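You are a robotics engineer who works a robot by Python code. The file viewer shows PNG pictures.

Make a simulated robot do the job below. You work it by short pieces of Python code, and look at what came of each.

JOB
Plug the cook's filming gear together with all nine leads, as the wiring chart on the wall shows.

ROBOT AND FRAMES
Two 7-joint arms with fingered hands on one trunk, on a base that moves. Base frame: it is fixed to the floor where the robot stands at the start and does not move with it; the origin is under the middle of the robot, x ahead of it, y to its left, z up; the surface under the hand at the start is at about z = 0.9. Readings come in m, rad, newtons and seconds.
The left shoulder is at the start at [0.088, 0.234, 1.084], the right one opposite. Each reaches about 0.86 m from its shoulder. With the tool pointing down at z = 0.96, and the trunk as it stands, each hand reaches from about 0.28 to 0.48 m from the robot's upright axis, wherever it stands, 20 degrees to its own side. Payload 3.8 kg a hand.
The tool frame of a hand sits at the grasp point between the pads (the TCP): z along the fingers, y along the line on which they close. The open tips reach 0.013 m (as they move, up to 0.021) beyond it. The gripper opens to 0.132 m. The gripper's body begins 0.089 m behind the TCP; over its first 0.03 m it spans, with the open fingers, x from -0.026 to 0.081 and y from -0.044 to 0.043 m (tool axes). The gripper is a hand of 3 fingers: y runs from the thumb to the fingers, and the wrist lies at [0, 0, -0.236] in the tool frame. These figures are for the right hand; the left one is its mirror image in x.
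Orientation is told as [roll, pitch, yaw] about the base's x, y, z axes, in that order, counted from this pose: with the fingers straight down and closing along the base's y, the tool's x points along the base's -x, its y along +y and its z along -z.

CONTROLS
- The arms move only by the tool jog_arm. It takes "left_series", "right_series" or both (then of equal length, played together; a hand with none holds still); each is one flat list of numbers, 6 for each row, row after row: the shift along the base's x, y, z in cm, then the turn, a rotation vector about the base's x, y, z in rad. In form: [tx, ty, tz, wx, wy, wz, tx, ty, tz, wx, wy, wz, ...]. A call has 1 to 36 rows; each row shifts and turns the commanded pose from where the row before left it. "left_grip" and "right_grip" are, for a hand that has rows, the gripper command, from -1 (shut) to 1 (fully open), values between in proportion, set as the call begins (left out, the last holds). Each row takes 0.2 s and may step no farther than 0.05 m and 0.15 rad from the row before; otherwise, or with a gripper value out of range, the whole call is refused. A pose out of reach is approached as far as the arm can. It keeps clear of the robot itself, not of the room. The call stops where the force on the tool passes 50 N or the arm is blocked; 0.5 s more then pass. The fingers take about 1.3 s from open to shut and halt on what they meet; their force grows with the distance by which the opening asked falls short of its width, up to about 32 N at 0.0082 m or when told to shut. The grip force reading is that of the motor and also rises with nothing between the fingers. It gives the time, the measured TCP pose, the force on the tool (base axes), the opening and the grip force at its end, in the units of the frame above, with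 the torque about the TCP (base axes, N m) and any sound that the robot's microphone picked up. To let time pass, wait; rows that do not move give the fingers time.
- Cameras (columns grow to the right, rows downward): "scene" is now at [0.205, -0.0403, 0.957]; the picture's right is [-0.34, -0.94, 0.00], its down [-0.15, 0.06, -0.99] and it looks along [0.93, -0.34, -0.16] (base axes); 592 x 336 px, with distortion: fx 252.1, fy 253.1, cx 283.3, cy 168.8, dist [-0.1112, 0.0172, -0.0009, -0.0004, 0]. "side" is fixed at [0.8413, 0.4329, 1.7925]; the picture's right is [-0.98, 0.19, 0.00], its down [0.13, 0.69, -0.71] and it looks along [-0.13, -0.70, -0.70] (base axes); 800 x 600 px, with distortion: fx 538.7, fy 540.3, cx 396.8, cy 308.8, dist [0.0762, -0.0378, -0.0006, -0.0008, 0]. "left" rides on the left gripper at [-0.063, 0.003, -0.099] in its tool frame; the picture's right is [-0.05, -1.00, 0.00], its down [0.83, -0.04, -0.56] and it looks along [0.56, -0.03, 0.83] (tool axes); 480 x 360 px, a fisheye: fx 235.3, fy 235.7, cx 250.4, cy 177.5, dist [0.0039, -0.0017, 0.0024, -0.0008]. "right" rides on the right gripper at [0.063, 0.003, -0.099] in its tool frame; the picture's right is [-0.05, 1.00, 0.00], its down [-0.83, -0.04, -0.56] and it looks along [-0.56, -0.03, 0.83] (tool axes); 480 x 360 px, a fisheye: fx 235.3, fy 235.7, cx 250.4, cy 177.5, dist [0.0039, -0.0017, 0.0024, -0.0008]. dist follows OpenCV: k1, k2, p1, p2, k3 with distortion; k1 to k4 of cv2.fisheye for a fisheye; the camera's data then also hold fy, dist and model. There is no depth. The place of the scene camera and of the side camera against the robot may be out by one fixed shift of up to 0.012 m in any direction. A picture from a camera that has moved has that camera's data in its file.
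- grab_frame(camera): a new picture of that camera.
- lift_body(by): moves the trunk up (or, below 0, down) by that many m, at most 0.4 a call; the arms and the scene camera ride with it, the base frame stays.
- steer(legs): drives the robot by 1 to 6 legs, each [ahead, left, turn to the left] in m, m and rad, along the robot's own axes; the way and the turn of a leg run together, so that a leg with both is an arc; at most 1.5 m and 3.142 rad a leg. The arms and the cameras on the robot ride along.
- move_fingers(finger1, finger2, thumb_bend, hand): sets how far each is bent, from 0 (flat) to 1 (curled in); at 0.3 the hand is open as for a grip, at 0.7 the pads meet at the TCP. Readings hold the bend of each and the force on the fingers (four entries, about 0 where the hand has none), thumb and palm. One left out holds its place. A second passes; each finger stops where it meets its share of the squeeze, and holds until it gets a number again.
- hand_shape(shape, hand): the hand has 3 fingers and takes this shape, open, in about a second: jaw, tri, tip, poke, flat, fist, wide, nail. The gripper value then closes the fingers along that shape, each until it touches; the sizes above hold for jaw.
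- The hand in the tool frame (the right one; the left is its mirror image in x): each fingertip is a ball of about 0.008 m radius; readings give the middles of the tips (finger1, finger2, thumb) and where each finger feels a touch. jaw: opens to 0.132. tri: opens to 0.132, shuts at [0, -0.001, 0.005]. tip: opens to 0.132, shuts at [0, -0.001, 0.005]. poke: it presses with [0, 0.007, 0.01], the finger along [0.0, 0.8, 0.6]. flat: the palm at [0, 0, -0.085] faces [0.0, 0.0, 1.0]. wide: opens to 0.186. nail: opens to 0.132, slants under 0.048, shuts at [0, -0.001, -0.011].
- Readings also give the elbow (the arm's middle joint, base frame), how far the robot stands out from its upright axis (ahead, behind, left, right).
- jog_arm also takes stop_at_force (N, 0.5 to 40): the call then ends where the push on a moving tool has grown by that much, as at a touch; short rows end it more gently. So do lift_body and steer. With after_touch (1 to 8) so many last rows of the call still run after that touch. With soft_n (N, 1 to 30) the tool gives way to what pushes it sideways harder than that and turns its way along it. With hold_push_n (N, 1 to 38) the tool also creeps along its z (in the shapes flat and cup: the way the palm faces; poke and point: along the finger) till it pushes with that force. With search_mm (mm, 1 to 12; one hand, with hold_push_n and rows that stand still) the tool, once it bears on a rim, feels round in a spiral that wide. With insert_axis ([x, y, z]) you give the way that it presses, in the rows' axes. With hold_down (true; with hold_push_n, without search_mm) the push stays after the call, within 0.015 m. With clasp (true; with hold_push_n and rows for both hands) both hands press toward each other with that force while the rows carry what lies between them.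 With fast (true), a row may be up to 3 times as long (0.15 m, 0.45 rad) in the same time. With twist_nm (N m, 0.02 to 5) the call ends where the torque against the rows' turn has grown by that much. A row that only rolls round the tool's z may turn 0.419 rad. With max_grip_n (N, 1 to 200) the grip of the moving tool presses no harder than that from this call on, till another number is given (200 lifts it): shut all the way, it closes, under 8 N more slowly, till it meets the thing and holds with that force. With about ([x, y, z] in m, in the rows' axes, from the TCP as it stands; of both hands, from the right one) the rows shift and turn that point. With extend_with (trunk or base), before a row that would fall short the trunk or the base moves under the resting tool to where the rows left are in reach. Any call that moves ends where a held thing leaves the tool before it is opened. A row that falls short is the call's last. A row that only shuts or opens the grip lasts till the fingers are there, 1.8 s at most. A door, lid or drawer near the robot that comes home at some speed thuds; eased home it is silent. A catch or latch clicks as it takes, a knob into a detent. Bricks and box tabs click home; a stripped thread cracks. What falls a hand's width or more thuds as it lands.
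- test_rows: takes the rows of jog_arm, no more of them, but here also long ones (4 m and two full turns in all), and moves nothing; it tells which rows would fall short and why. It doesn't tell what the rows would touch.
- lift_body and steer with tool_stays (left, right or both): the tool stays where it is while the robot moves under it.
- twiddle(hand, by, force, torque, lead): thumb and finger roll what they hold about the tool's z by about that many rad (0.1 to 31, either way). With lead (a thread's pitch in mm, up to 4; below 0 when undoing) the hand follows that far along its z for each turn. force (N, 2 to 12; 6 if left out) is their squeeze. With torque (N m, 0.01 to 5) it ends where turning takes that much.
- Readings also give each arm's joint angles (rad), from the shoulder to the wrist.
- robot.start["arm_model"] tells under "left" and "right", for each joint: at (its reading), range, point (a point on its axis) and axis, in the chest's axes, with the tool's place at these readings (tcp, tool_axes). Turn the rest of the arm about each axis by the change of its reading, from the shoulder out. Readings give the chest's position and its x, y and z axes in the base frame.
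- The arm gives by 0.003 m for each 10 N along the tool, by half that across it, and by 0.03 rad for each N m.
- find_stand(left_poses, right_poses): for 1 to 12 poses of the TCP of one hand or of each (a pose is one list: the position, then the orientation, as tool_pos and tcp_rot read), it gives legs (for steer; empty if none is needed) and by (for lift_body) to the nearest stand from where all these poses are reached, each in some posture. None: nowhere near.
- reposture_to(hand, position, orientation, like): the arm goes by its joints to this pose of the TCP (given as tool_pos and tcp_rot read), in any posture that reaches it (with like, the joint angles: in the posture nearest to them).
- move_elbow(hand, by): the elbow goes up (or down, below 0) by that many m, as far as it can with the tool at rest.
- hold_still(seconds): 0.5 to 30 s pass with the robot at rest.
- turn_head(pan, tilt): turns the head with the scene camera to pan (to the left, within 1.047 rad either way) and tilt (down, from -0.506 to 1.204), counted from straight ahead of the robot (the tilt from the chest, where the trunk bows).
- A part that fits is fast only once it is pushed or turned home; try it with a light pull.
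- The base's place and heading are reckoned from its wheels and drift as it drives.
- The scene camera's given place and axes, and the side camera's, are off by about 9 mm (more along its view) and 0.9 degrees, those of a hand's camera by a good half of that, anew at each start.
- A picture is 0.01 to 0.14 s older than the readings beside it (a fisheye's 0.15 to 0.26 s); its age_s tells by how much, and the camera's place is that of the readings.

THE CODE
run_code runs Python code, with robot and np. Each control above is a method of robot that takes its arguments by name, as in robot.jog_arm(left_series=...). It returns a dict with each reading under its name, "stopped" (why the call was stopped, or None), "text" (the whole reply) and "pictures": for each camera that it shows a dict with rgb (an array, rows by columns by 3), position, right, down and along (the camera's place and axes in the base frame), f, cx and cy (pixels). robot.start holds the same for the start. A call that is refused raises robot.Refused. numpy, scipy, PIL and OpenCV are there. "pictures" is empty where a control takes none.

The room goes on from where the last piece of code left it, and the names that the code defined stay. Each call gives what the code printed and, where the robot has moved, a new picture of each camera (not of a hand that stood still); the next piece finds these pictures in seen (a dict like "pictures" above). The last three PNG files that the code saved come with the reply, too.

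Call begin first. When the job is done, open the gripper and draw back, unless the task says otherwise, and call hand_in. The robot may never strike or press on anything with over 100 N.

Request:
begin()

```text
The code runs in /workdir/runs/start0.
time_s: 0.0
left_tool_pos: [0.4959, -0.0202, 0.9874]
left_tcp_rot: [-0.001, -0.002, 0.001]
left_force: [0.4, -0.3, 0.6]
left_moment: [0.0, 0.0, 0.01]
left_finger_gap: 0.1317
left_gripper_force: 0.1
left_shape: jaw
left_bend: [0.3, 0.3, 0.3]
left_finger forces: [0.0, 0.0, 0.0, 0.1, 0.0, 0.0]
left_fingertips: [[-0.0121, 0.0746, 0.0047], [0.0123, 0.0735, 0.0046], [-0.0008, -0.0755, 0.0043]]
left_joint angles: [2.117, 0.611, -1.054, 1.473, -1.457, 1.859, -0.211]
left_elbow: [0.4082, 0.2537, 1.1349]
right_tool_pos: [0.3918, -0.4645, 1.1411]
right_tcp_rot: [0.002, 0.0, -0.002]
right_force: [-0.5, 0.0, 0.4]
right_moment: [0.0, -0.02, 0.01]
right_finger_gap: 0.1319
right_gripper_force: 0.1
right_shape: jaw
right_bend: [0.3, 0.3, 0.3]
right_finger forces: [0.1, 0.0, 0.0, 0.1, 0.1, 0.0]
right_fingertips: [[0.013, 0.0732, 0.0055], [-0.0121, 0.0741, 0.005], [-0.0003, -0.0747, 0.0041]]
right_joint angles: [0.52, 2.142, 0.401, 1.456, 2.112, -2.005, -1.311]
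right_elbow: [0.1271, -0.5067, 1.2368]
trunk travel left (down, up): [-0.375, 0.107]
robot x, y, heading: [0.0006, 0.0016, -0.003]
stands out: [0.582, 0.28, 0.32, 0.58]
chest position: [0.0421, 0.0004, 1.074]
chest axes: [[0.8929, 0.0, -0.4503], [0.0, 1.0, 0.0], [0.4503, 0.0, 0.8929]]
head pan, tilt: [-0.351, 0.166]
at 0 s; pictures: scene, right, left, side
```

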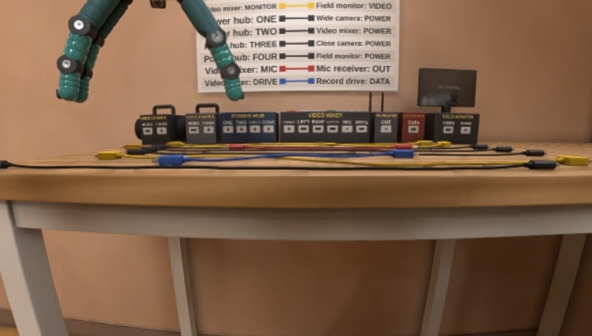

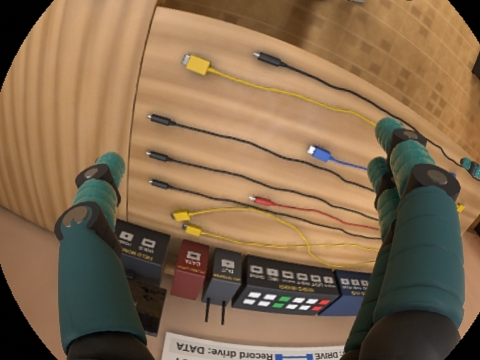

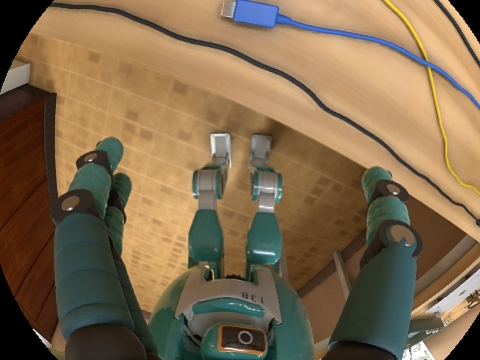

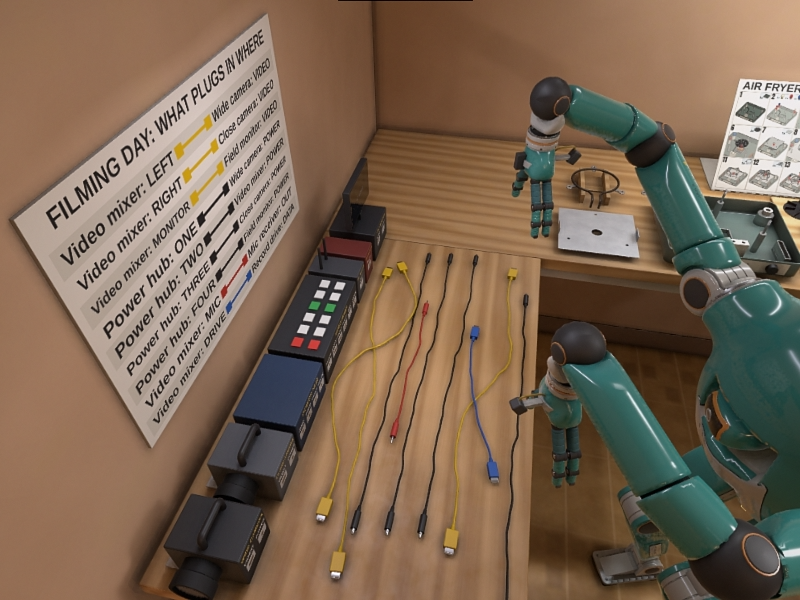

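```python
import cv2, os, json, time
from PIL import Image
st=robot.start
print(st.keys())
for k,v in st['pictures'].items():
    print(k,{a:(b if a!='rgb' else b.shape) for a,b in v.items()})
print(st['arm_model'])
print(os.getcwd(), os.listdir('.'))
def up(img,f,name,box=None):
    if box is not None: img=img[box[1]:box[3],box[0]:box[2]]
    im=cv2.resize(img,None,fx=f,fy=f,interpolation=cv2.INTER_CUBIC)
    Image.fromarray(im).save(name)
up(st['pictures']['scene']['rgb'],4,'a.png',(120,0,500,190))
up(st['pictures']['side']['rgb'],2,'b.png')
```

```text
dict_keys(['stopped', 'text', 'time_s', 'left_tool_pos', 'left_tcp_rot', 'left_force', 'left_moment', 'left_finger_gap', 'left_gripper_force', 'left_shape', 'left_bend', 'left_finger forces', 'left_fingertips', 'left_joint angles', 'left_elbow', 'right_tool_pos', 'right_tcp_rot', 'right_force', 'right_moment', 'right_finger_gap', 'right_gripper_force', 'right_shape', 'right_bend', 'right_finger forces', 'right_fingertips', 'right_joint angles', 'right_elbow', 'trunk travel left (down, up)', 'robot x, y, heading', 'stands out', 'chest position', 'chest axes', 'head pan, tilt', 'pictures', 'arm_model'])
scene {'position': array([ 0.205 , -0.0403,  0.957 ]), 'right': array([-0.3437, -0.9391,  0.    ]), 'down': array([-0.1546,  0.0566, -0.9864]), 'along': array([ 0.9263, -0.339 , -0.1646]), 'f': 252.1, 'cx': 283.3, 'cy': 168.8, 'fy': 253.1, 'dist': array([-0.1112,  0.0172, -0.0009, -0.0004,  0.    ]), 'model': 'radial', 'age_s': 0.027, 'rgb': (336, 592, 3)}
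right {'position': array([ 0.3283, -0.4609,  1.2416]), 'right': array([ 5.260e-02,  9.986e-01, -9.000e-04]), 'down': array([ 0.8301, -0.0433,  0.5558]), 'along': array([ 0.555 , -0.03  , -0.8313]), 'f': 235.3, 'cx': 250.4, 'cy': 177.5, 'fy': 235.7, 'dist': array([ 0.0039, -0.0017,  0.0024, -0.0008]), 'model': 'fisheye', 'age_s': 0.214, 'rgb': (360, 480, 3)}
left {'position': array([ 0.5555, -0.0155,  1.0855]), 'right': array([ 0.0517, -0.9987,  0.0011]), 'down': array([-0.8304, -0.0425,  0.5556]), 'along': array([-0.5548, -0.0296, -0.8315]), 'f': 235.3, 'cx': 250.4, 'cy': 177.5, 'fy': 235.7, 'dist': array([ 0.0039, -0.0017,  0.0024, -0.0008]), 'model': 'fisheye', 'age_s': 0.197, 'rgb': (360, 480, 3)}
side {'position': array([0.8413, 0.4329, 1.7925]), 'right': array([-0.9826,  0.1856,  0.    ]), 'down': array([ 0.13  ,  0.6885, -0.7135]), 'along': array([-0.1324, -0.7011, -0.7007]), 'f': 538.7, 'cx': 396.8, 'cy': 308.8, 'fy': 540.3, 'dist': array([ 0.0762, -0.0378, -0.0006, -0.0008,  0.    ]), 'model': 'radial', 'age_s': 0.047, 'rgb': (600, 800, 3)}
{'left': {'at': [2.11726, 0.61121, -1.05453, 1.47288, -1.45752, 1.85843, -0.21066], 'range': [[-1.15192, 2.96706], [-0.40143, 2.56563], [-2.56563, 2.56563], [0.03491, 2.51327], [-2.86234, 2.86234], [-2.00713, 2.00713], [-3.00197, 3.00197]], 'point': [[0.02, 0.1739, 0.0], [0.0374, 0.2337, 0.0296], [0.1161, 0.2479, 0.0841], [0.2988, 0.2526, 0.2197], [0.3277, 0.1704, 0.2682], [0.3379, -0.0193, 0.3379], [0.3627, -0.0194, 0.2888]], 'axis': [[0.0, -0.9553, -0.2955], [-0.5196, -0.2525, 0.8162], [-0.8134, -0.1463, -0.5631], [0.581, -0.2526, -0.7737], [-0.0507, 0.9376, -0.3441], [0.8727, 0.2091, 0.4411], [-0.4512, 0.0006, 0.8924]], 'slides': [False, False, False, False, False, False, False], 'tcp': [0.4446, -0.0195, 0.127], 'tool_axes':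 [[-0.8924, 0.0, -0.4512], [0.0003, 1.0, -0.0005], [0.4512, -0.0006, -0.8924]]}, 'right': {'at': [0.52011, 2.141, 0.40143, 1.45648, 2.11098, -2.00573, -1.31127], 'range': [[-1.15192, 2.96706], [-0.40143, 2.56563], [-2.56563, 2.56563], [0.03491, 2.51327], [-2.86234, 2.86234], [-2.00713, 2.00713], [-3.00197, 3.00197]], 'point': [[0.02, -0.1739, 0.0], [0.0301, -0.2421, 0.0026], [0.0173, -0.3245, 0.0515], [0.0055, -0.5071, 0.187], [0.0559, -0.5111, 0.2729], [0.1758, -0.4642, 0.429], [0.2006, -0.4642, 0.3799]], 'axis': [[0.0, -0.9553, 0.2955], [-0.8678, -0.1469, -0.4748], [-0.1327, -0.8522, 0.5061], [-0.78, 0.4048, 0.4773], [0.5925, 0.232, 0.7715], [0.2283, -0.9667, 0.1154], [0.451, -0.0001, -0.8925]], 'slides': [False, False, False, False, False, False, False], 'tcp': [0.2824, -0.4642, 0.2181], 'tool_axes': [[-0.8925, 0.0009, -0.451], [0.0008, 1.0, 0.0004], [0.451, -0.0001, -0.8925]]}}
/workdir/runs/start0 ['now.json', '.link', '.new', '.mark', '.shown', 'printed.txt', 'pics']
at 0 s; pictures: a.png, b.png
```

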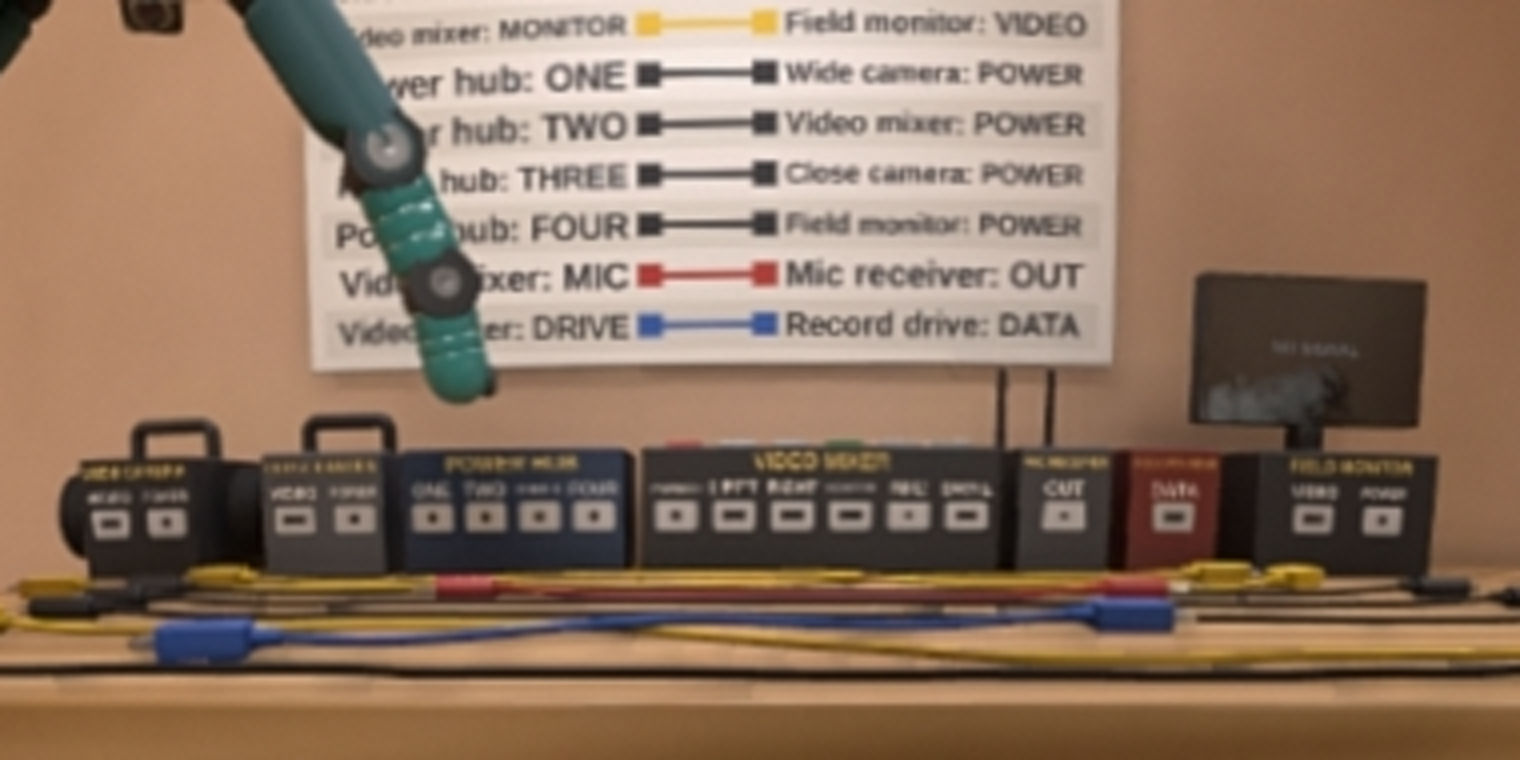

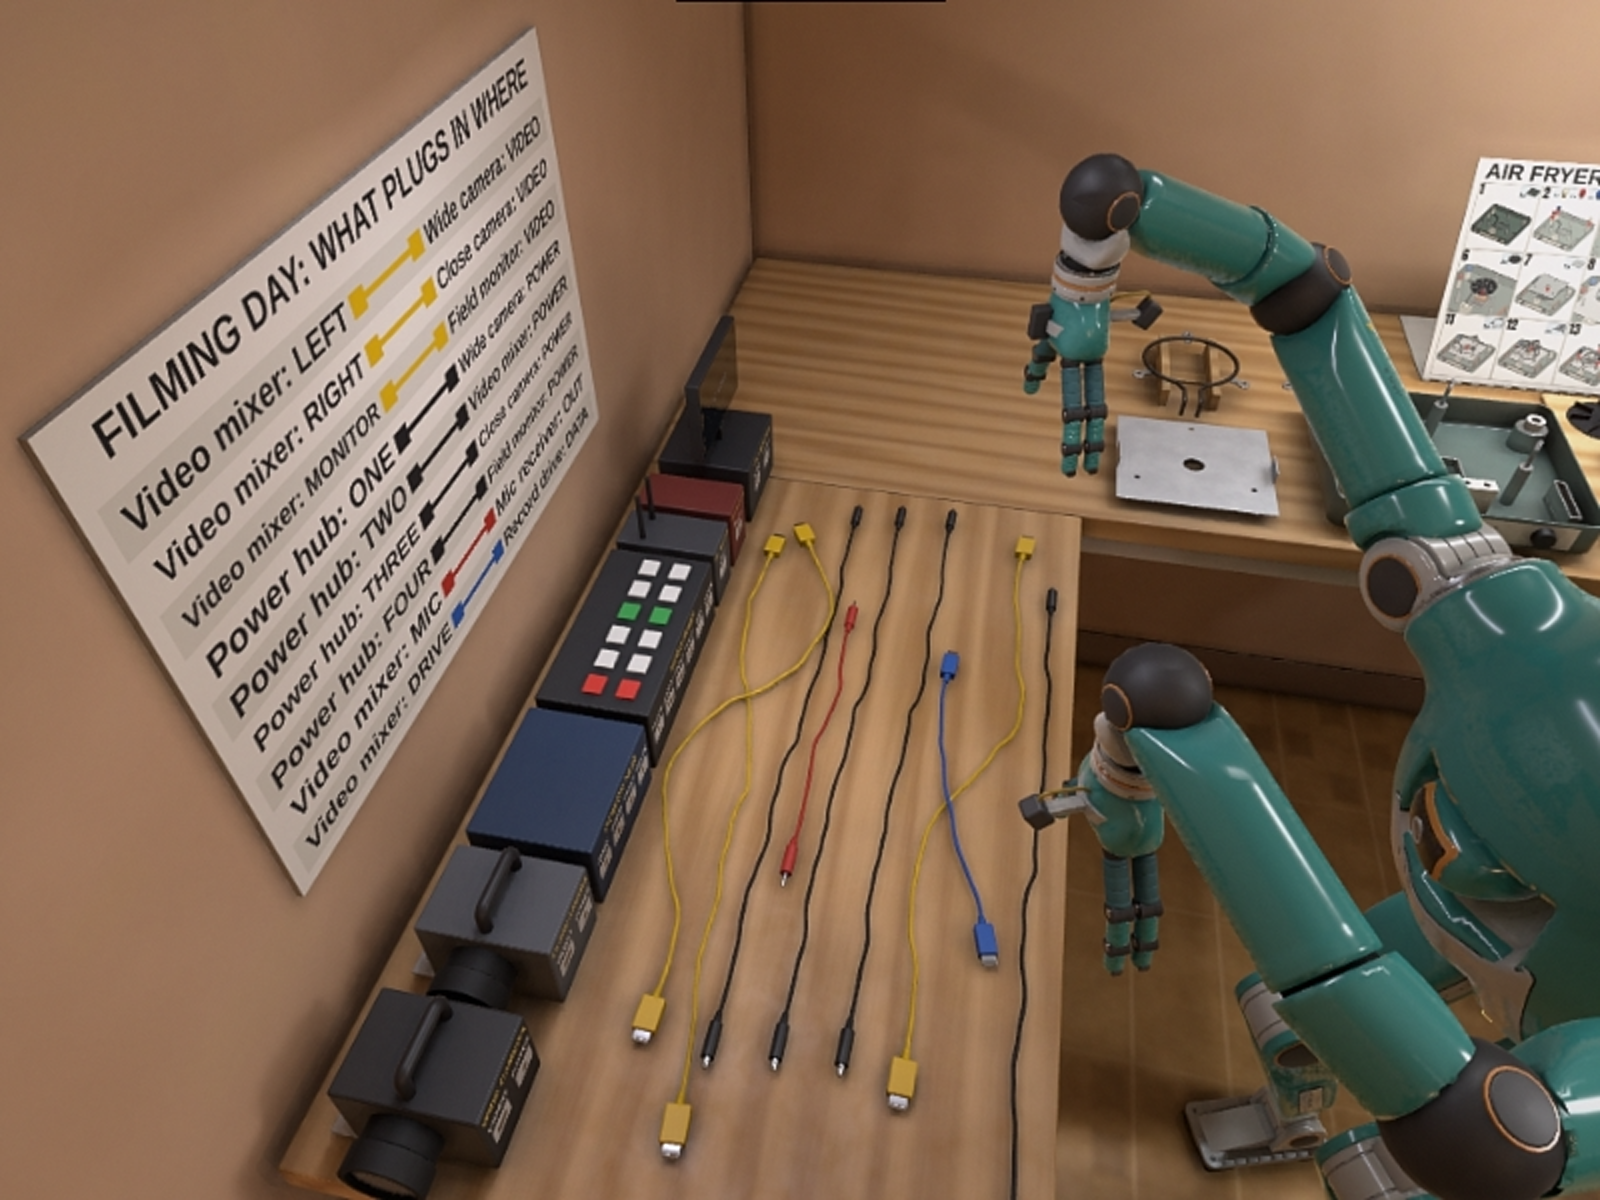

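```python
from scipy.spatial.transform import Rotation as Rot
np.set_printoptions(precision=4,suppress=True,linewidth=160)
def camR(c): return np.array([c['right'],c['down'],c['along']])
def proj(c,P):
    P=np.atleast_2d(np.array(P,float))
    Q=(P-c['position'])@camR(c).T
    d=c['dist']
    if c['model']=='fisheye':
        r=np.hypot(Q[:,0],Q[:,1])+1e-12; th=np.arctan2(r,Q[:,2])
        td=th*(1+d[0]*th**2+d[1]*th**4+d[2]*th**6+d[3]*th**8)
        x=Q[:,0]/r*td; y=Q[:,1]/r*td
    else:
        a=Q[:,0]/Q[:,2]; b=Q[:,1]/Q[:,2]; r2=a*a+b*b
        k=1+d[0]*r2+d[1]*r2**2+d[4]*r2**3
        x=a*k+2*d[2]*a*b+d[3]*(r2+2*a*a); y=b*k+d[2]*(r2+2*b*b)+2*d[3]*a*b
        bad=(Q[:,2]<=0)|(r2>2.2); x[bad]=-99; y[bad]=-99
    return np.stack([x*c['f']+c['cx'],y*c['fy']+c['cy']],1)
def ray(c,uv):
    uv=np.atleast_2d(np.array(uv,float))
    x=(uv[:,0]-c['cx'])/c['f']; y=(uv[:,1]-c['cy'])/c['fy']; d=c['dist']
    if c['model']=='fisheye':
        td=np.hypot(x,y)+1e-12; th=td.copy()
        for i in range(12): th=td/(1+d[0]*th**2+d[1]*th**4+d[2]*th**6+d[3]*th**8)
        v=np.stack([x/td*np.sin(th),y/td*np.sin(th),np.cos(th)],1)
    else:
        a=x.copy(); b=y.copy()
        for i in range(30):
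            r2=a*a+b*b; k=1+d[0]*r2+d[1]*r2**2+d[4]*r2**3
            a,b=(x-2*d[2]*a*b-d[3]*(r2+2*a*a))/k,(y-d[2]*(r2+2*b*b)-2*d[3]*a*b)/k
        v=np.stack([a,b,np.ones_like(a)],1); v/=np.linalg.norm(v,axis=1)[:,None]
    return v@camR(c)
def onz(c,uv,z=0.9):
    v=ray(c,uv); t=(z-c['position'][2])/v[:,2]
    return c['position']+v*t[:,None]
def ortho(c,o,ex,ey,w,h,res):
    # o: top-left 3D point; ex,ey: unit vectors for image right/down
    xs=np.arange(int(w/res))*res; ys=np.arange(int(h/res))*res
    X,Y=np.meshgrid(xs,ys)
    P=np.array(o)+X.reshape(-1,1)*np.array(ex)+Y.reshape(-1,1)*np.array(ey)
    uv=proj(c,P).astype(np.float32).reshape(X.shape+(2,))
    return cv2.remap(c['rgb'],uv[...,0],uv[...,1],cv2.INTER_CUBIC)
def save(im,n): Image.fromarray(im).save(n)
S=st['pictures']['side']
print('front edge',onz(S,[[540,259],[529,590]]))
print('devices front bottom',onz(S,[[250,582],[283,499],[300,452],[327,382],[361,298],[378,256]]))
print('back corner',onz(S,[[139,586]]))
im=ortho(S,[1.1,0.5,0.9],[0,-1,0],[-1,0,0],1.5,0.9,0.001)
for i in range(0,1500,100): cv2.line(im,(i,0),(i,900),(255,255,255),1); cv2.putText(im,'%.1f'%(0.5-i/1000),(i+2,12),0,0.45,(255,255,0),1)
for j in range(0,900,100): cv2.line(im,(0,j),(1500,j),(255,255,255),1); cv2.putText(im,'%.1f'%(1.1-j/1000),(2,j+25),0,0.45,(255,255,0),1)
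save(im,'a.png')
```

```text
front edge [[ 0.2735 -0.5717  0.9   ]
 [ 0.5876  0.1775  0.9   ]]
devices front bottom [[ 1.0057  0.0865  0.9   ]
 [ 0.9522 -0.0374  0.9   ]
 [ 0.9187 -0.1226  0.9   ]
 [ 0.8549 -0.2748  0.9   ]
 [ 0.7506 -0.5126  0.9   ]
 [ 0.6845 -0.6629  0.9   ]]
back corner [[1.1704 0.0585 0.9   ]]
at 0 s; pictures: a.png
```

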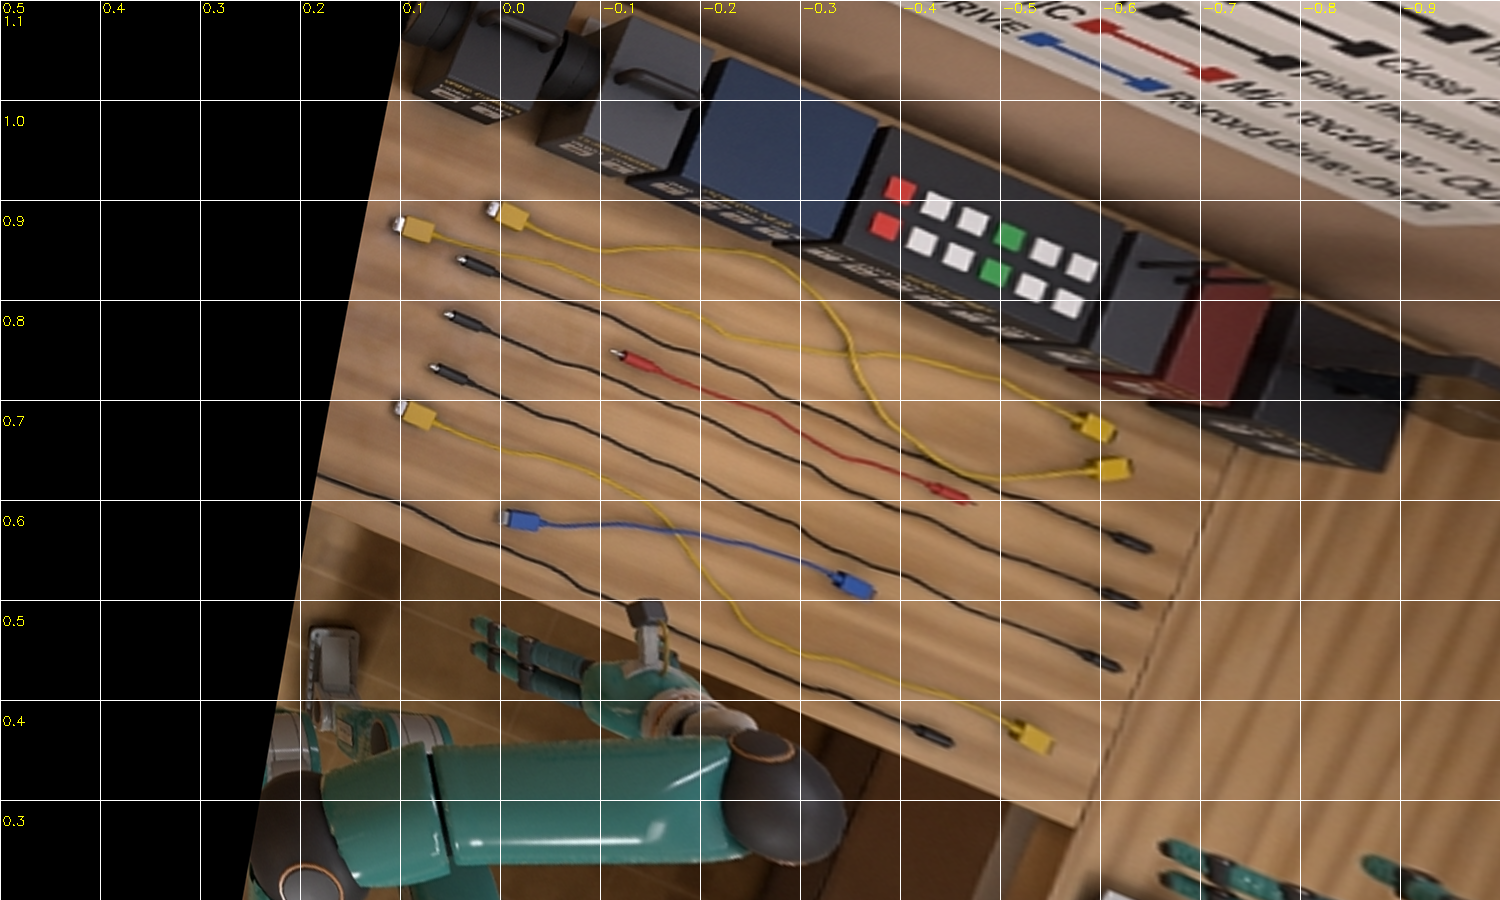

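```python
from scipy.optimize import least_squares
AM=st['arm_model']
R0=np.diag([-1.,1,-1])
def rpy2R(r): return Rot.from_euler('xyz',r).as_matrix()@R0
def R2rpy(R): return Rot.from_matrix(R@R0.T).as_euler('xyz')
def fk_chest(h,q):
    m=AM[h]; R=np.eye(3); t=np.zeros(3); pts=[]; axs=[]
    for i in range(7):
        a=np.array(m['axis'][i]); a=a/np.linalg.norm(a); p=np.array(m['point'][i])
        pts.append(R@p+t); axs.append(R@a)
        Ri=Rot.from_rotvec(a*(q[i]-m['at'][i])).as_matrix()
        t=t+R@(p-Ri@p); R=R@Ri
    return R@np.array(m['tcp'])+t, R@np.array(m['tool_axes']).T, np.array(pts), np.array(axs)
def fk(h,q,cp,cA):
    p,R,pts,axs=fk_chest(h,q); C=np.array(cA).T
    return C@p+cp, C@R, pts@C.T+cp, axs@C.T
for h in ('left','right'):
    p,R,pts,axs=fk(h,st[h+'_joint angles'],st['chest position'],st['chest axes'])
    print(p,st[h+'_tool_pos']); print(R); print(pts)
r=robot.grab_frame(camera='scene'); print(r.keys()); print(r['text'])
print(robot.find_stand(left_poses=[[0.85,-0.1,0.94,0,-0.4,-0.4]]))
```

```text
[ 0.496  -0.0191  0.9872] [0.4959, -0.0202, 0.9874]
[[-1.      0.0009  0.0002]
 [ 0.0008  1.     -0.0006]
 [-0.0002 -0.0006 -1.    ]]
[[ 0.06    0.1743  1.065 ]
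 [ 0.0888  0.2341  1.0836]
 [ 0.1836  0.2483  1.0968]
 [ 0.4078  0.253   1.1355]
 [ 0.4555  0.1708  1.1659]
 [ 0.4959 -0.0189  1.2236]
 [ 0.4959 -0.019   1.1686]]
[ 0.3926 -0.4636  1.1418] [0.3918, -0.4645, 1.1411]
[[-1.      0.0014  0.0011]
 [ 0.0014  1.      0.0002]
 [-0.0011  0.0003 -1.    ]]
[[ 0.06   -0.1735  1.065 ]
 [ 0.0701 -0.2417  1.0628]
 [ 0.0807 -0.3241  1.1123]
 [ 0.1312 -0.5065  1.2388]
 [ 0.2149 -0.5105  1.2928]
 [ 0.3923 -0.4637  1.3781]
 [ 0.3923 -0.4637  1.3231]]
dict_keys(['stopped', 'text', 'taken', 'pictures'])
taken
{'stopped': None, 'text': 'legs: [[0.225, -0.15, 0.0]]\nby: 0.0', 'legs': [[0.225, -0.15, 0.0]], 'by': 0.0, 'pictures': {}}
at 0 s; pictures: scene, side
```

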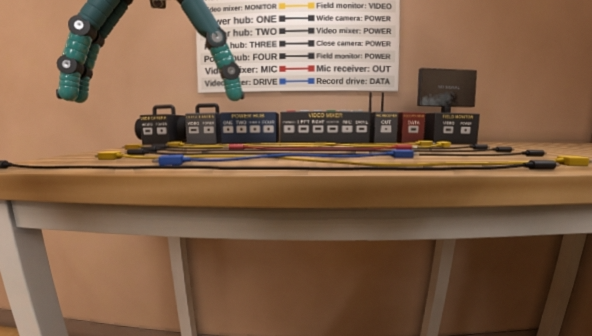

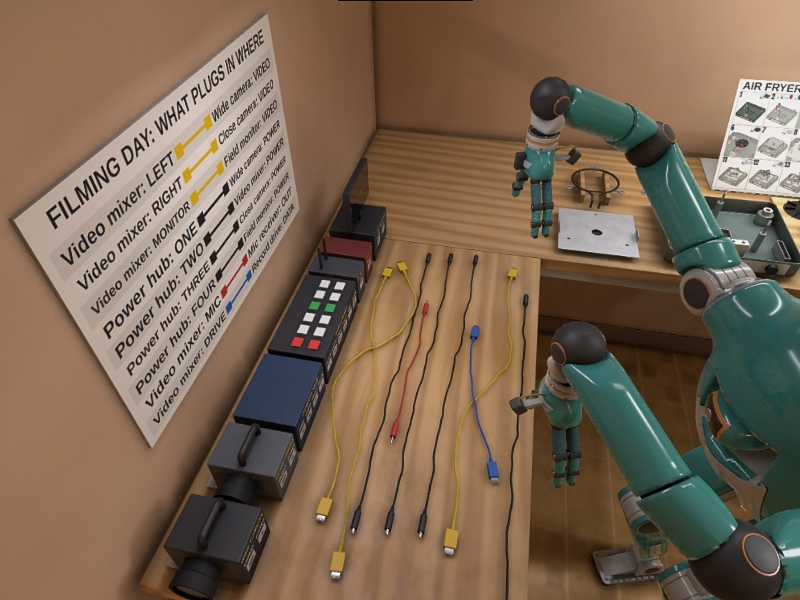

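```python
r=robot.lift_body(by=0.1); print(r['text'])
r=robot.steer(legs=[[0,0,-0.394]]); print(r['text'])
r=robot.turn_head(pan=0,tilt=0.2); print(r['text'][-300:])
```

```text
time_s: 1.8
left_tool_pos: [0.497, -0.0203, 1.0854]
left_tcp_rot: [0.001, 0.0, -0.001]
left_force: [0.5, 0.0, -0.1]
left_moment: [0.03, 0.0, 0.02]
left_finger_gap: 0.1317
left_gripper_force: 0.0
left_shape: jaw
left_bend: [0.3, 0.3, 0.3]
left_finger forces: [0.0, 0.0, 0.1, 0.0, 0.1, 0.0]
left_fingertips: [[-0.0121, 0.0746, 0.0047], [0.0123, 0.0735, 0.0046], [-0.0008, -0.0755, 0.0043]]
left_joint angles: [1.887, 0.489, -1.154, 1.22, -1.443, 1.773, -0.417]
left_elbow: [0.3511, 0.2347, 1.2568]
right_tool_pos: [0.3941, -0.4643, 1.2408]
right_tcp_rot: [0.003, 0.002, 0.0]
right_force: [-0.1, -1.1, 0.4]
right_moment: [-0.02, 0.0, 0.0]
right_finger_gap: 0.1319
right_gripper_force: 0.2
right_shape: jaw
right_bend: [0.3, 0.3, 0.3]
right_finger forces: [0.1, 0.0, 0.1, 0.1, 0.1, 0.0]
right_fingertips: [[0.013, 0.0732, 0.0055], [-0.0121, 0.0741, 0.005], [-0.0003, -0.0747, 0.0041]]
right_joint angles: [-0.216, 2.37, 0.525, 1.246, 2.29, -1.792, -1.506]
right_elbow: [0.1045, -0.4585, 1.393]
trunk travel left (down, up): [-0.475, 0.007]
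robot x, y, heading: [0.0008, 0.0016, -0.003]
stands out: [0.584, 0.28, 0.314, 0.55]
chest position: [-0.0074, -0.001, 1.1761]
chest axes: [[0.9858, 0.0001, -0.168], [-0.0001, 1.0, 0.0002], [0.168, -0.0002, 0.9858]]
head pan, tilt: [-0.351, 0.166]
time_s: 3.5
left_tool_pos: [0.449, -0.2091, 1.0858]
left_tcp_rot: [0.0, -0.004, -0.395]
left_force: [-1.2, -0.5, -0.5]
left_moment: [0.01, -0.02, 0.02]
left_finger_gap: 0.1317
left_gripper_force: 0.0
left_shape: jaw
left_bend: [0.3, 0.3, 0.3]
left_finger forces: [0.0, 0.1, 0.1, 0.0, 0.0, 0.0]
left_fingertips: [[-0.0121, 0.0746, 0.0047], [0.0123, 0.0735, 0.0046], [-0.0008, -0.0755, 0.0043]]
left_joint angles: [1.887, 0.489, -1.154, 1.222, -1.445, 1.773, -0.415]
left_elbow: [0.416, 0.0791, 1.2594]
right_tool_pos: [0.1818, -0.5802, 1.2413]
right_tcp_rot: [0.002, -0.001, -0.397]
right_force: [-0.3, -0.2, 0.4]
right_moment: [0.02, 0.0, -0.01]
right_finger_gap: 0.1319
right_gripper_force: 0.1
right_shape: jaw
right_bend: [0.3, 0.3, 0.3]
right_finger forces: [0.0, 0.0, 0.0, 0.0, 0.0, 0.1]
right_fingertips: [[0.013, 0.0732, 0.0055], [-0.0121, 0.0741, 0.005], [-0.0003, -0.0747, 0.0041]]
right_joint angles: [-0.215, 2.368, 0.525, 1.246, 2.29, -1.792, -1.506]
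right_elbow: [-0.0809, -0.4635, 1.3914]
trunk travel left (down, up): [-0.472, 0.009]
robot x, y, heading: [0.0004, 0.0011, -0.396]
stands out: [0.583, 0.28, 0.314, 0.549]
chest position: [-0.0084, 0.003, 1.1763]
chest axes: [[0.9096, -0.3808, -0.1663], [0.3861, 0.9224, -0.0002], [0.1535, -0.064, 0.9861]]
head pan, tilt: [-0.351, 0.166]
 1.3914]
trunk travel left (down, up): [-0.472, 0.009]
robot x, y, heading: [0.0003, 0.0011, -0.396]
stands out: [0.582, 0.28, 0.314, 0.55]
chest position: [-0.0088, 0.0029, 1.1763]
chest axes: [[0.9095, -0.3812, -0.166], [0.3866, 0.9223, 0.0], [0.1531, -0.0642, 0.9861]]
head pan, tilt: [0.0, 0.201]
at 5 s; pictures: scene, right, left, side
```

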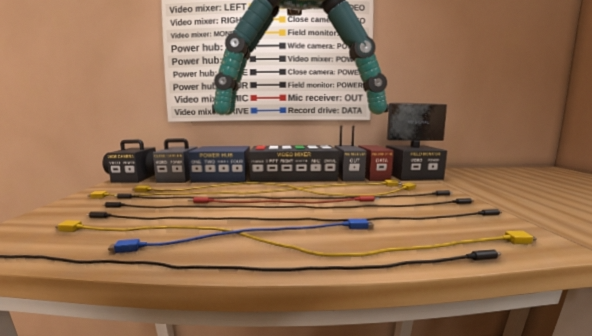

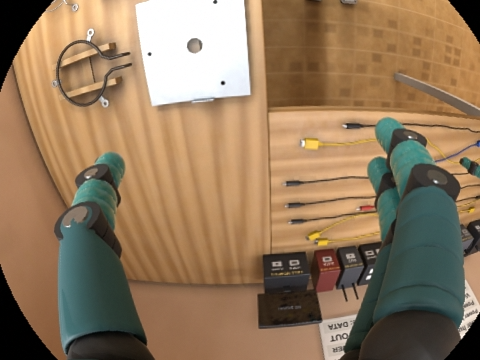

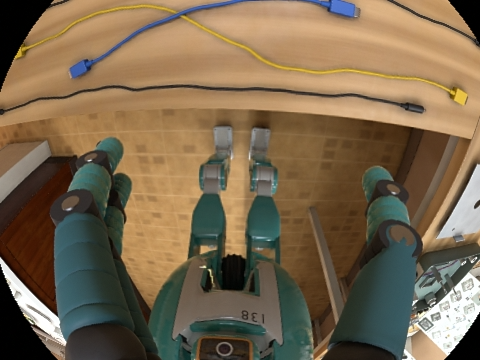

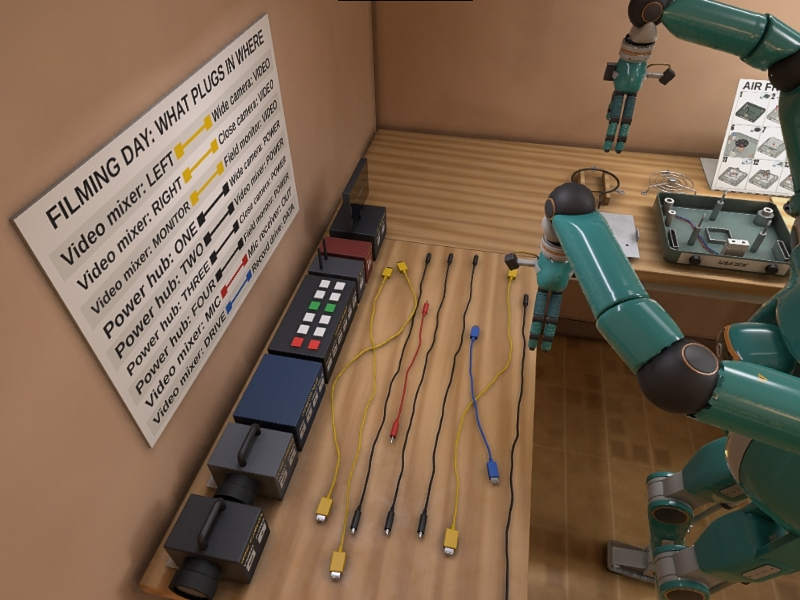

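```python
print(seen['scene']['position'])
def ik(h,p,R,cp,cA,q0,marg=0.03,wq=0.002):
    rg=np.array(AM[h]['range']); lo=rg[:,0]+marg; hi=rg[:,1]-marg
    C=np.array(cA).T; pc=C.T@(np.array(p)-cp); Rc=C.T@R
    q=np.clip(np.array(q0,float),lo,hi)
    for it in range(80):
        pp,RR,pts,axs=fk_chest(h,q)
        e=np.r_[pc-pp,0.3*Rot.from_matrix(Rc@RR.T).as_rotvec()]
        if np.linalg.norm(e)<1e-4: break
        J=np.vstack([np.cross(axs,pp-pts).T,0.3*axs.T])
        free=np.ones(7,bool)
        for k in range(3):
            Jf=J*free
            dq=Jf.T@np.linalg.solve(Jf@Jf.T+ (1e-4+0.05*e@e)*np.eye(6),e)
            hit=((q<=lo)&(dq<0))|((q>=hi)&(dq>0))
            if not (hit&free).any(): break
            free&=~hit
        m=np.abs(dq).max()
        if m>0.4: dq*=0.4/m
        q=np.clip(q+dq,lo,hi)
    return q,np.linalg.norm(e)
def Rz(a): return Rot.from_rotvec([0,0,a]).as_matrix()
def Ry(a): return Rot.from_rotvec([0,a,0]).as_matrix()
def Rx(a): return Rot.from_rotvec([a,0,0]).as_matrix()
def toolR(h,head,tilt,cam='behind'):
    # plug points along heading 'head'; fingers tilted forward by tilt
    flip=(h=='left')==(cam=='behind')
    return Rz(head)@Ry(-tilt)@(Rz(np.pi) if flip else np.eye(3))@R0
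rng=np.random.default_rng(0)
def reach(h,p,R,cp,cA,n=4):
    rg=np.array(AM[h]['range']); best=None
    for i in range(n):
        q0=rg.mean(1)+rng.uniform(-.4,.4,7)*(rg[:,1]-rg[:,0])
        q,e=ik(h,p,R,cp,cA,q0)
        if best is None or e<best[1]: best=(q,e)
        if e<3e-4: break
    return best
for nm,cp,pit in (('h0',[0.042,0,1.074],0.467),('h.1',[-0.008,0,1.176],0.168)):
  cA=Ry(pit).T
  for tilt in (0,20,40):
    out=[]
    for x in (0.3,0.45,0.55,0.6,0.65,0.7,0.75,0.8):
        q,e=reach('right',[x,-0.2,0.94],toolR('right',0,np.radians(tilt)),np.array(cp),cA)
        out.append('%.2f:%d'%(x,e*1000))
    print(nm,tilt,out)
```

```text
[ 0.208  -0.0872  1.0808]
h0 0 ['0.30:0', '0.45:0', '0.55:48', '0.60:0', '0.65:0', '0.70:0', '0.75:44', '0.80:81']
h0 20 ['0.30:51', '0.45:0', '0.55:0', '0.60:0', '0.65:0', '0.70:0', '0.75:0', '0.80:13']
h0 40 ['0.30:116', '0.45:1', '0.55:0', '0.60:0', '0.65:0', '0.70:0', '0.75:0', '0.80:0']
h.1 0 ['0.30:0', '0.45:0', '0.55:0', '0.60:0', '0.65:0', '0.70:46', '0.75:79', '0.80:117']
h.1 20 ['0.30:23', '0.45:0', '0.55:0', '0.60:0', '0.65:0', '0.70:0', '0.75:15', '0.80:62']
h.1 40 ['0.30:97', '0.45:0', '0.55:44', '0.60:0', '0.65:0', '0.70:0', '0.75:0', '0.80:0']
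at 5 s; pictures: none, as the robot has not moved
```

```python
HD=-0.396
TB=Rz(HD)   # table->base
def toB(p): return np.array(p,float)@TB.T
def toT(p): return np.array(p,float)@TB
last=r
def upd(r):
    global last
    if 'left_tool_pos' in r: last=r
    return r
def grip(h,g,n=1,**k):
    return upd(robot.jog_arm(**{h+'_series':[0]*6*n,h+'_grip':g},**k))
for sh in ('jaw','tri','tip','nail'):
    upd(robot.hand_shape(shape=sh,hand='right'))
    for g in (-0.3,-0.55,-0.7,-0.85):
        r=grip('right',g)
        print(sh,g,r['right_finger_gap'],r['right_bend'],r['right_fingertips'])
    if sh in('jaw','tip','nail'):
        up(r['pictures']['right']['rgb'],2,sh+'.png')
```

```text
jaw -0.3 0.0463 [0.57, 0.57, 0.55] [[0.0123, 0.0305, 0.0055], [-0.013, 0.0292, 0.0057], [-0.0001, -0.033, 0.0045]]
jaw -0.55 0.0307 [0.61, 0.61, 0.61] [[0.0117, 0.0233, 0.0048], [-0.0116, 0.0236, 0.0044], [0.0006, -0.023, 0.0042]]
jaw -0.7 0.0185 [0.66, 0.66, 0.66] [[0.0123, 0.0159, 0.0044], [-0.0121, 0.0161, 0.004], [0.0001, -0.0128, 0.0018]]
jaw -0.85 0.0115 [0.67, 0.67, 0.67] [[0.0115, 0.0137, 0.0051], [-0.0124, 0.0125, 0.0049], [0.0003, -0.0139, 0.0041]]
Traceback (most recent call last):
  File "code6", line 19, in <module>
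    up(r['pictures']['right']['rgb'],2,sh+'.png')
       ~~~~~~~~~~~~~^^^^^^^^^
KeyError: 'right'
at 11 s; pictures: scene, right, side
```

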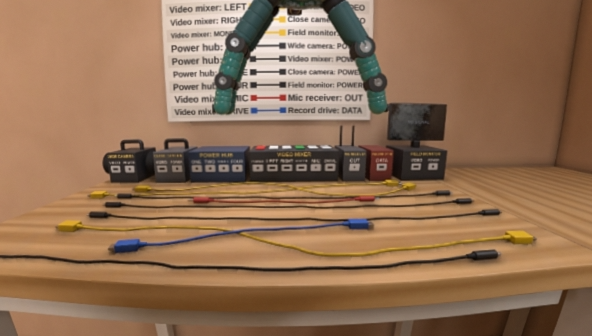

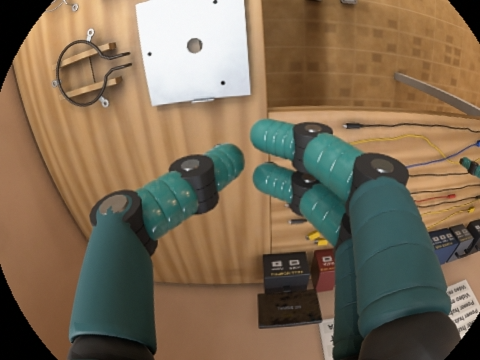

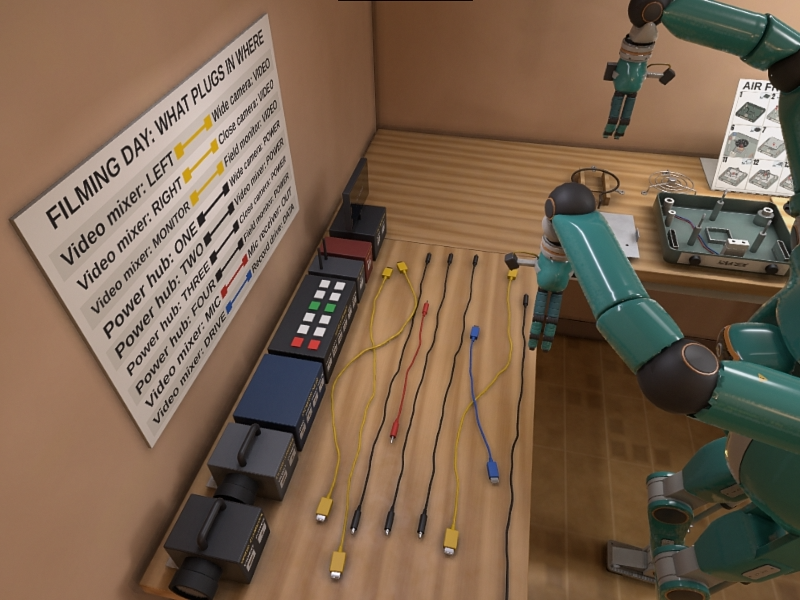

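```python
print(r['pictures'].keys())
def snap(c):
    return robot.grab_frame(camera=c)['pictures'][c]
ims=[]
for sh in ('tri','tip','nail'):
    upd(robot.hand_shape(shape=sh,hand='right'))
    for g in (-0.3,-0.55,-0.7,-0.85):
        r=grip('right',g); r=upd(robot.hold_still(seconds=0.5))
        print(sh,g,r['right_finger_gap'],r['right_bend'],r['right_fingertips'])
        if g in(-0.55,-0.85): ims.append(snap('right')['rgb'])
save(np.vstack([np.hstack(ims[0::2]),np.hstack(ims[1::2])]),'a.png')
```

```text
dict_keys([])
tri -0.3 0.0459 [0.56, 0.56, 0.56] [[0.0122, 0.0311, 0.0056], [-0.0117, 0.0319, 0.0055], [-0.0001, -0.0317, 0.0039]]
tri -0.55 0.0289 [0.61, 0.61, 0.61] [[0.0122, 0.0224, 0.0045], [-0.0125, 0.0225, 0.005], [-0.0005, -0.0243, 0.0043]]
tri -0.7 0.0194 [0.64, 0.64, 0.64] [[0.0113, 0.0174, 0.0048], [-0.012, 0.0176, 0.0052], [-0.0003, -0.0189, 0.0042]]
tri -0.85 0.009 [0.67, 0.67, 0.67] [[0.0113, 0.0132, 0.0057], [-0.0118, 0.0126, 0.0051], [0.0005, -0.0145, 0.0042]]
tip -0.3 0.0462 [0.56, 0.56, 0.56] [[0.0116, 0.0308, 0.0055], [-0.012, 0.0309, 0.0044], [0.0, -0.0322, 0.0038]]
tip -0.55 0.0292 [0.61, 0.61, 0.61] [[0.0121, 0.0232, 0.0046], [-0.012, 0.0229, 0.0047], [0.0008, -0.0242, 0.0033]]
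tip -0.7 0.021 [0.64, 0.64, 0.63] [[0.0131, 0.0168, 0.005], [-0.0118, 0.0166, 0.0049], [-0.0002, -0.0194, 0.004]]
tip -0.85 0.009 [0.67, 0.67, 0.67] [[0.012, 0.0137, 0.0058], [-0.0112, 0.013, 0.0061], [-0.0002, -0.0139, 0.004]]
nail -0.3 0.0475 [0.6, 0.6, 0.42] [[0.0117, 0.0306, -0.0113], [-0.012, 0.0307, -0.0109], [0.0003, -0.0314, -0.0104]]
nail -0.55 0.0288 [0.66, 0.66, 0.5] [[0.0125, 0.0221, -0.0103], [-0.0122, 0.0223, -0.011], [-0.0004, -0.0245, -0.0126]]
nail -0.7 0.0191 [0.7, 0.7, 0.54] [[0.0115, 0.018, -0.0106], [-0.0121, 0.0177, -0.0103], [0.0, -0.0178, -0.0119]]
nail -0.85 0.009 [0.72, 0.72, 0.57] [[0.0112, 0.013, -0.0109], [-0.0121, 0.0131, -0.0107], [0.0003, -0.0137, -0.0115]]
at 36 s; pictures: scene, side, a.png
```

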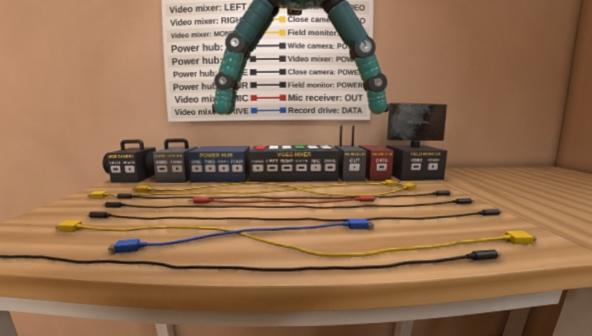

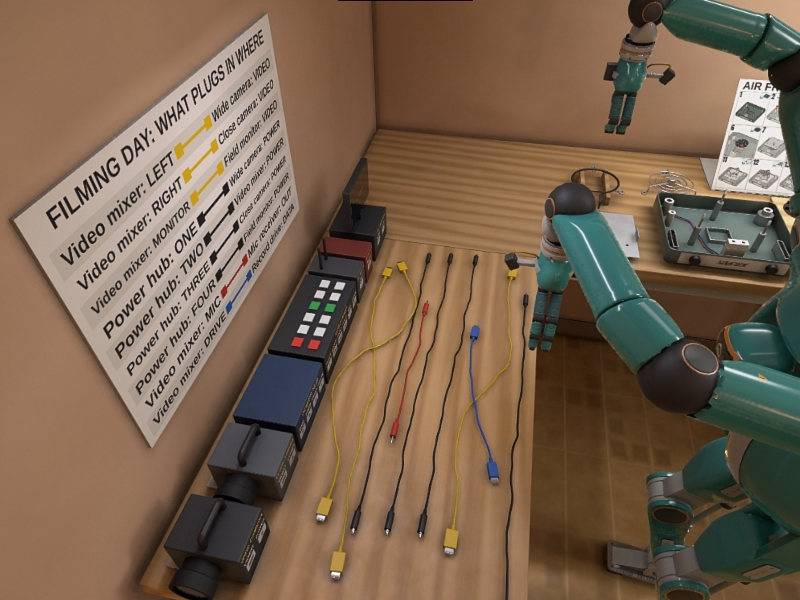

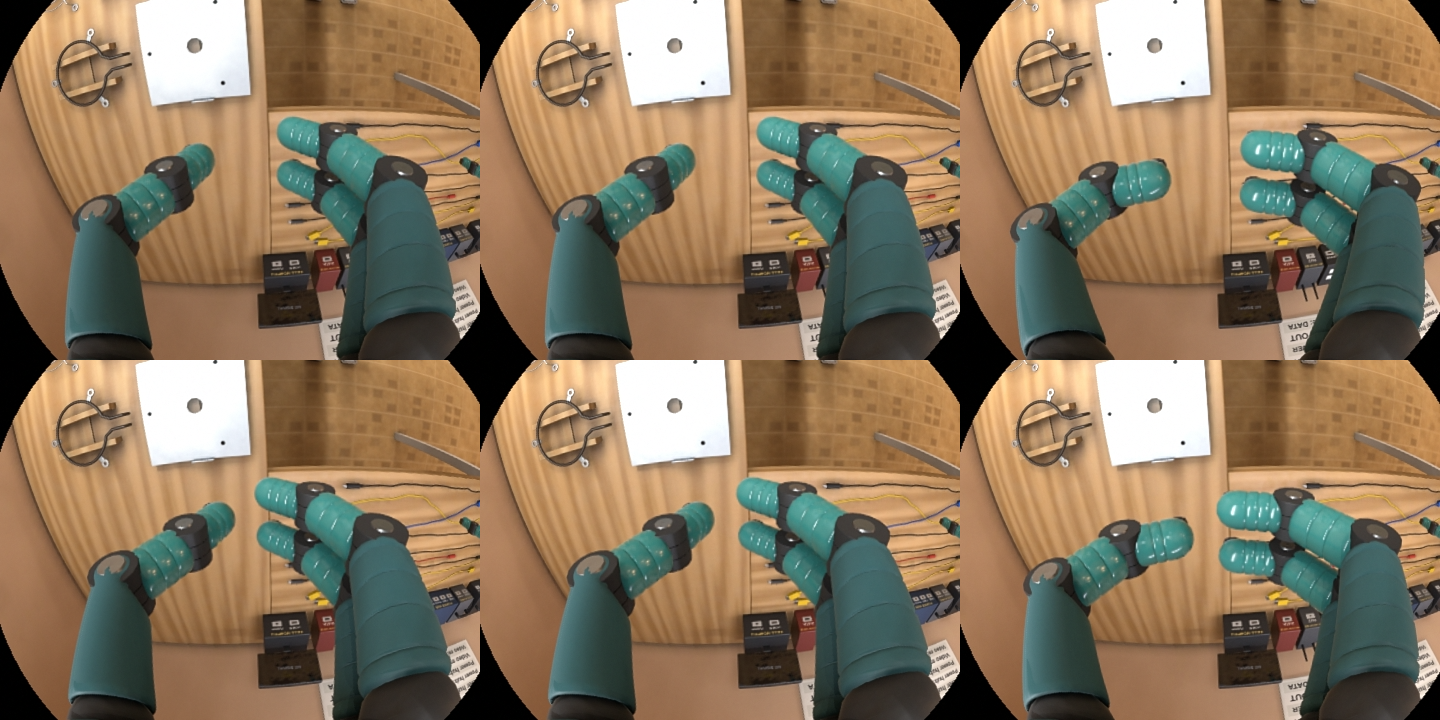

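```python
upd(robot.hand_shape(shape='jaw',hand='right'))
def pose(h,r=None):
    r=r or last
    return toT(r[h+'_tool_pos']), TB.T@rpy2R(r[h+'_tcp_rot'])
def rows_to(p0,R0_,p1,R1,step=0.04,astep=0.13,nmin=1):
    dp=toB(np.array(p1)-p0); w=toB(Rot.from_matrix(R1@R0_.T).as_rotvec())
    n=int(max(nmin,np.ceil(np.linalg.norm(dp)/step),np.ceil(np.linalg.norm(w)/astep)))
    return [list(np.r_[dp*100/n,w/n])]*n
def jog(h,rows,g=None,**k):
    r=None
    for i in range(0,len(rows),36):
        a={h+'_series':[float(x) for row in rows[i:i+36] for x in row]}
        if g is not None and i==0: a[h+'_grip']=g
        r=upd(robot.jog_arm(**a,**k))
        if r['stopped']: print('STOPPED:',r['stopped']); break
    return r
def test(h,rows):
    return robot.test_rows(**{h+'_series':[float(x) for row in rows for x in row]})
def goto(h,p,R=None,g=None,step=0.04,astep=0.13,**k):
    p0,Rc=pose(h)
    if R is None: R=Rc
    r=jog(h,rows_to(p0,Rc,p,R,step,astep),g,**k)
    return r
def perr(h,p,R):
    p0,Rc=pose(h); return np.array(p)-p0, Rot.from_matrix(R@Rc.T).as_rotvec()
def stat(h):
    p,R=pose(h); print(h,'p',p,'z-axis',R[:,2],'x-axis',R[:,0],'F',toT(last[h+'_force']),'gap',last[h+'_finger_gap'],'q',last[h+'_joint angles'])
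def chestT():
    return toT(last['chest position']), np.array(last['chest axes'])@TB
def camT(c):
    d=dict(c)
    for k in('position','right','down','along'): d[k]=toT(c[k])
    return d
r=upd(robot.steer(legs=[[0.17,0,0]])); print(r['text'])
print(chestT())
cp,cA=chestT()
for h,s in(('left',1),('right',-1)):
  for cam in('behind','front'):
    q=last[h+'_joint angles']
    q,e=ik(h,[0.75,0.15*s,1.0],toolR(h,0,0.2,cam),cp,cA,[1.2,0.6,-0.8,1.0,-1,1.5,0])
    print(h,cam,q,e)
```

```text
time_s: 39.0
left_tool_pos: [0.5985, -0.2701, 1.0868]
left_tcp_rot: [0.002, -0.005, -0.396]
left_force: [-0.3, 0.0, -0.6]
left_moment: [0.02, -0.01, 0.03]
left_finger_gap: 0.1317
left_gripper_force: 0.0
left_shape: jaw
left_bend: [0.3, 0.3, 0.3]
left_finger forces: [0.0, 0.0, 0.0, 0.0, 0.0, 0.0]
left_fingertips: [[-0.0121, 0.0746, 0.0047], [0.0123, 0.0735, 0.0046], [-0.0008, -0.0755, 0.0043]]
left_joint angles: [1.887, 0.489, -1.154, 1.222, -1.445, 1.773, -0.414]
left_elbow: [0.567, 0.0184, 1.2583]
right_tool_pos: [0.3308, -0.6422, 1.2416]
right_tcp_rot: [0.0, -0.004, -0.395]
right_force: [-0.3, -0.6, -0.6]
right_moment: [0.0, -0.02, 0.08]
right_finger_gap: 0.1322
right_gripper_force: 0.1
right_shape: jaw
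right_bend: [0.3, 0.3, 0.29]
right_finger forces: [0.0, 0.0, 0.0, 0.0, 0.0, 0.0]
right_fingertips: [[0.0119, 0.0739, 0.0048], [-0.0119, 0.074, 0.0049], [0.0006, -0.0751, 0.004]]
right_joint angles: [-0.215, 2.368, 0.525, 1.246, 2.288, -1.792, -1.506]
right_elbow: [0.0672, -0.5282, 1.3944]
trunk travel left (down, up): [-0.473, 0.009]
robot x, y, heading: [0.1513, -0.0662, -0.396]
stands out: [0.581, 0.28, 0.314, 0.55]
chest position: [0.1404, -0.0599, 1.1768]
chest axes: [[0.91, -0.3803, -0.1649], [0.3856, 0.9227, 0.0], [0.1522, -0.0636, 0.9863]]
head pan, tilt: [0.0, 0.201]
(array([ 0.1526, -0.0011,  1.1768]), array([[ 0.9863,  0.0001, -0.1649],
       [-0.0002,  1.    ,  0.    ],
       [ 0.165 ,  0.    ,  0.9863]]))
left behind [ 1.7188  0.8611 -1.3548  1.3821 -1.5845  1.4217  2.4653] 3.3011579798538844e-05
left front [ 1.5758  0.8143 -1.103   1.3794 -1.7466  1.5711 -0.6904] 7.0492054726027255e-06
right behind [ 1.7208  0.8567 -1.3564  1.3806 -1.5845  1.4215  2.4687] 3.541100622084566e-05
right front [ 1.5782  0.8096 -1.1046  1.3766 -1.747   1.571  -0.6878] 7.115745961171474e-06
at 39 s; pictures: scene, right, left, side
```

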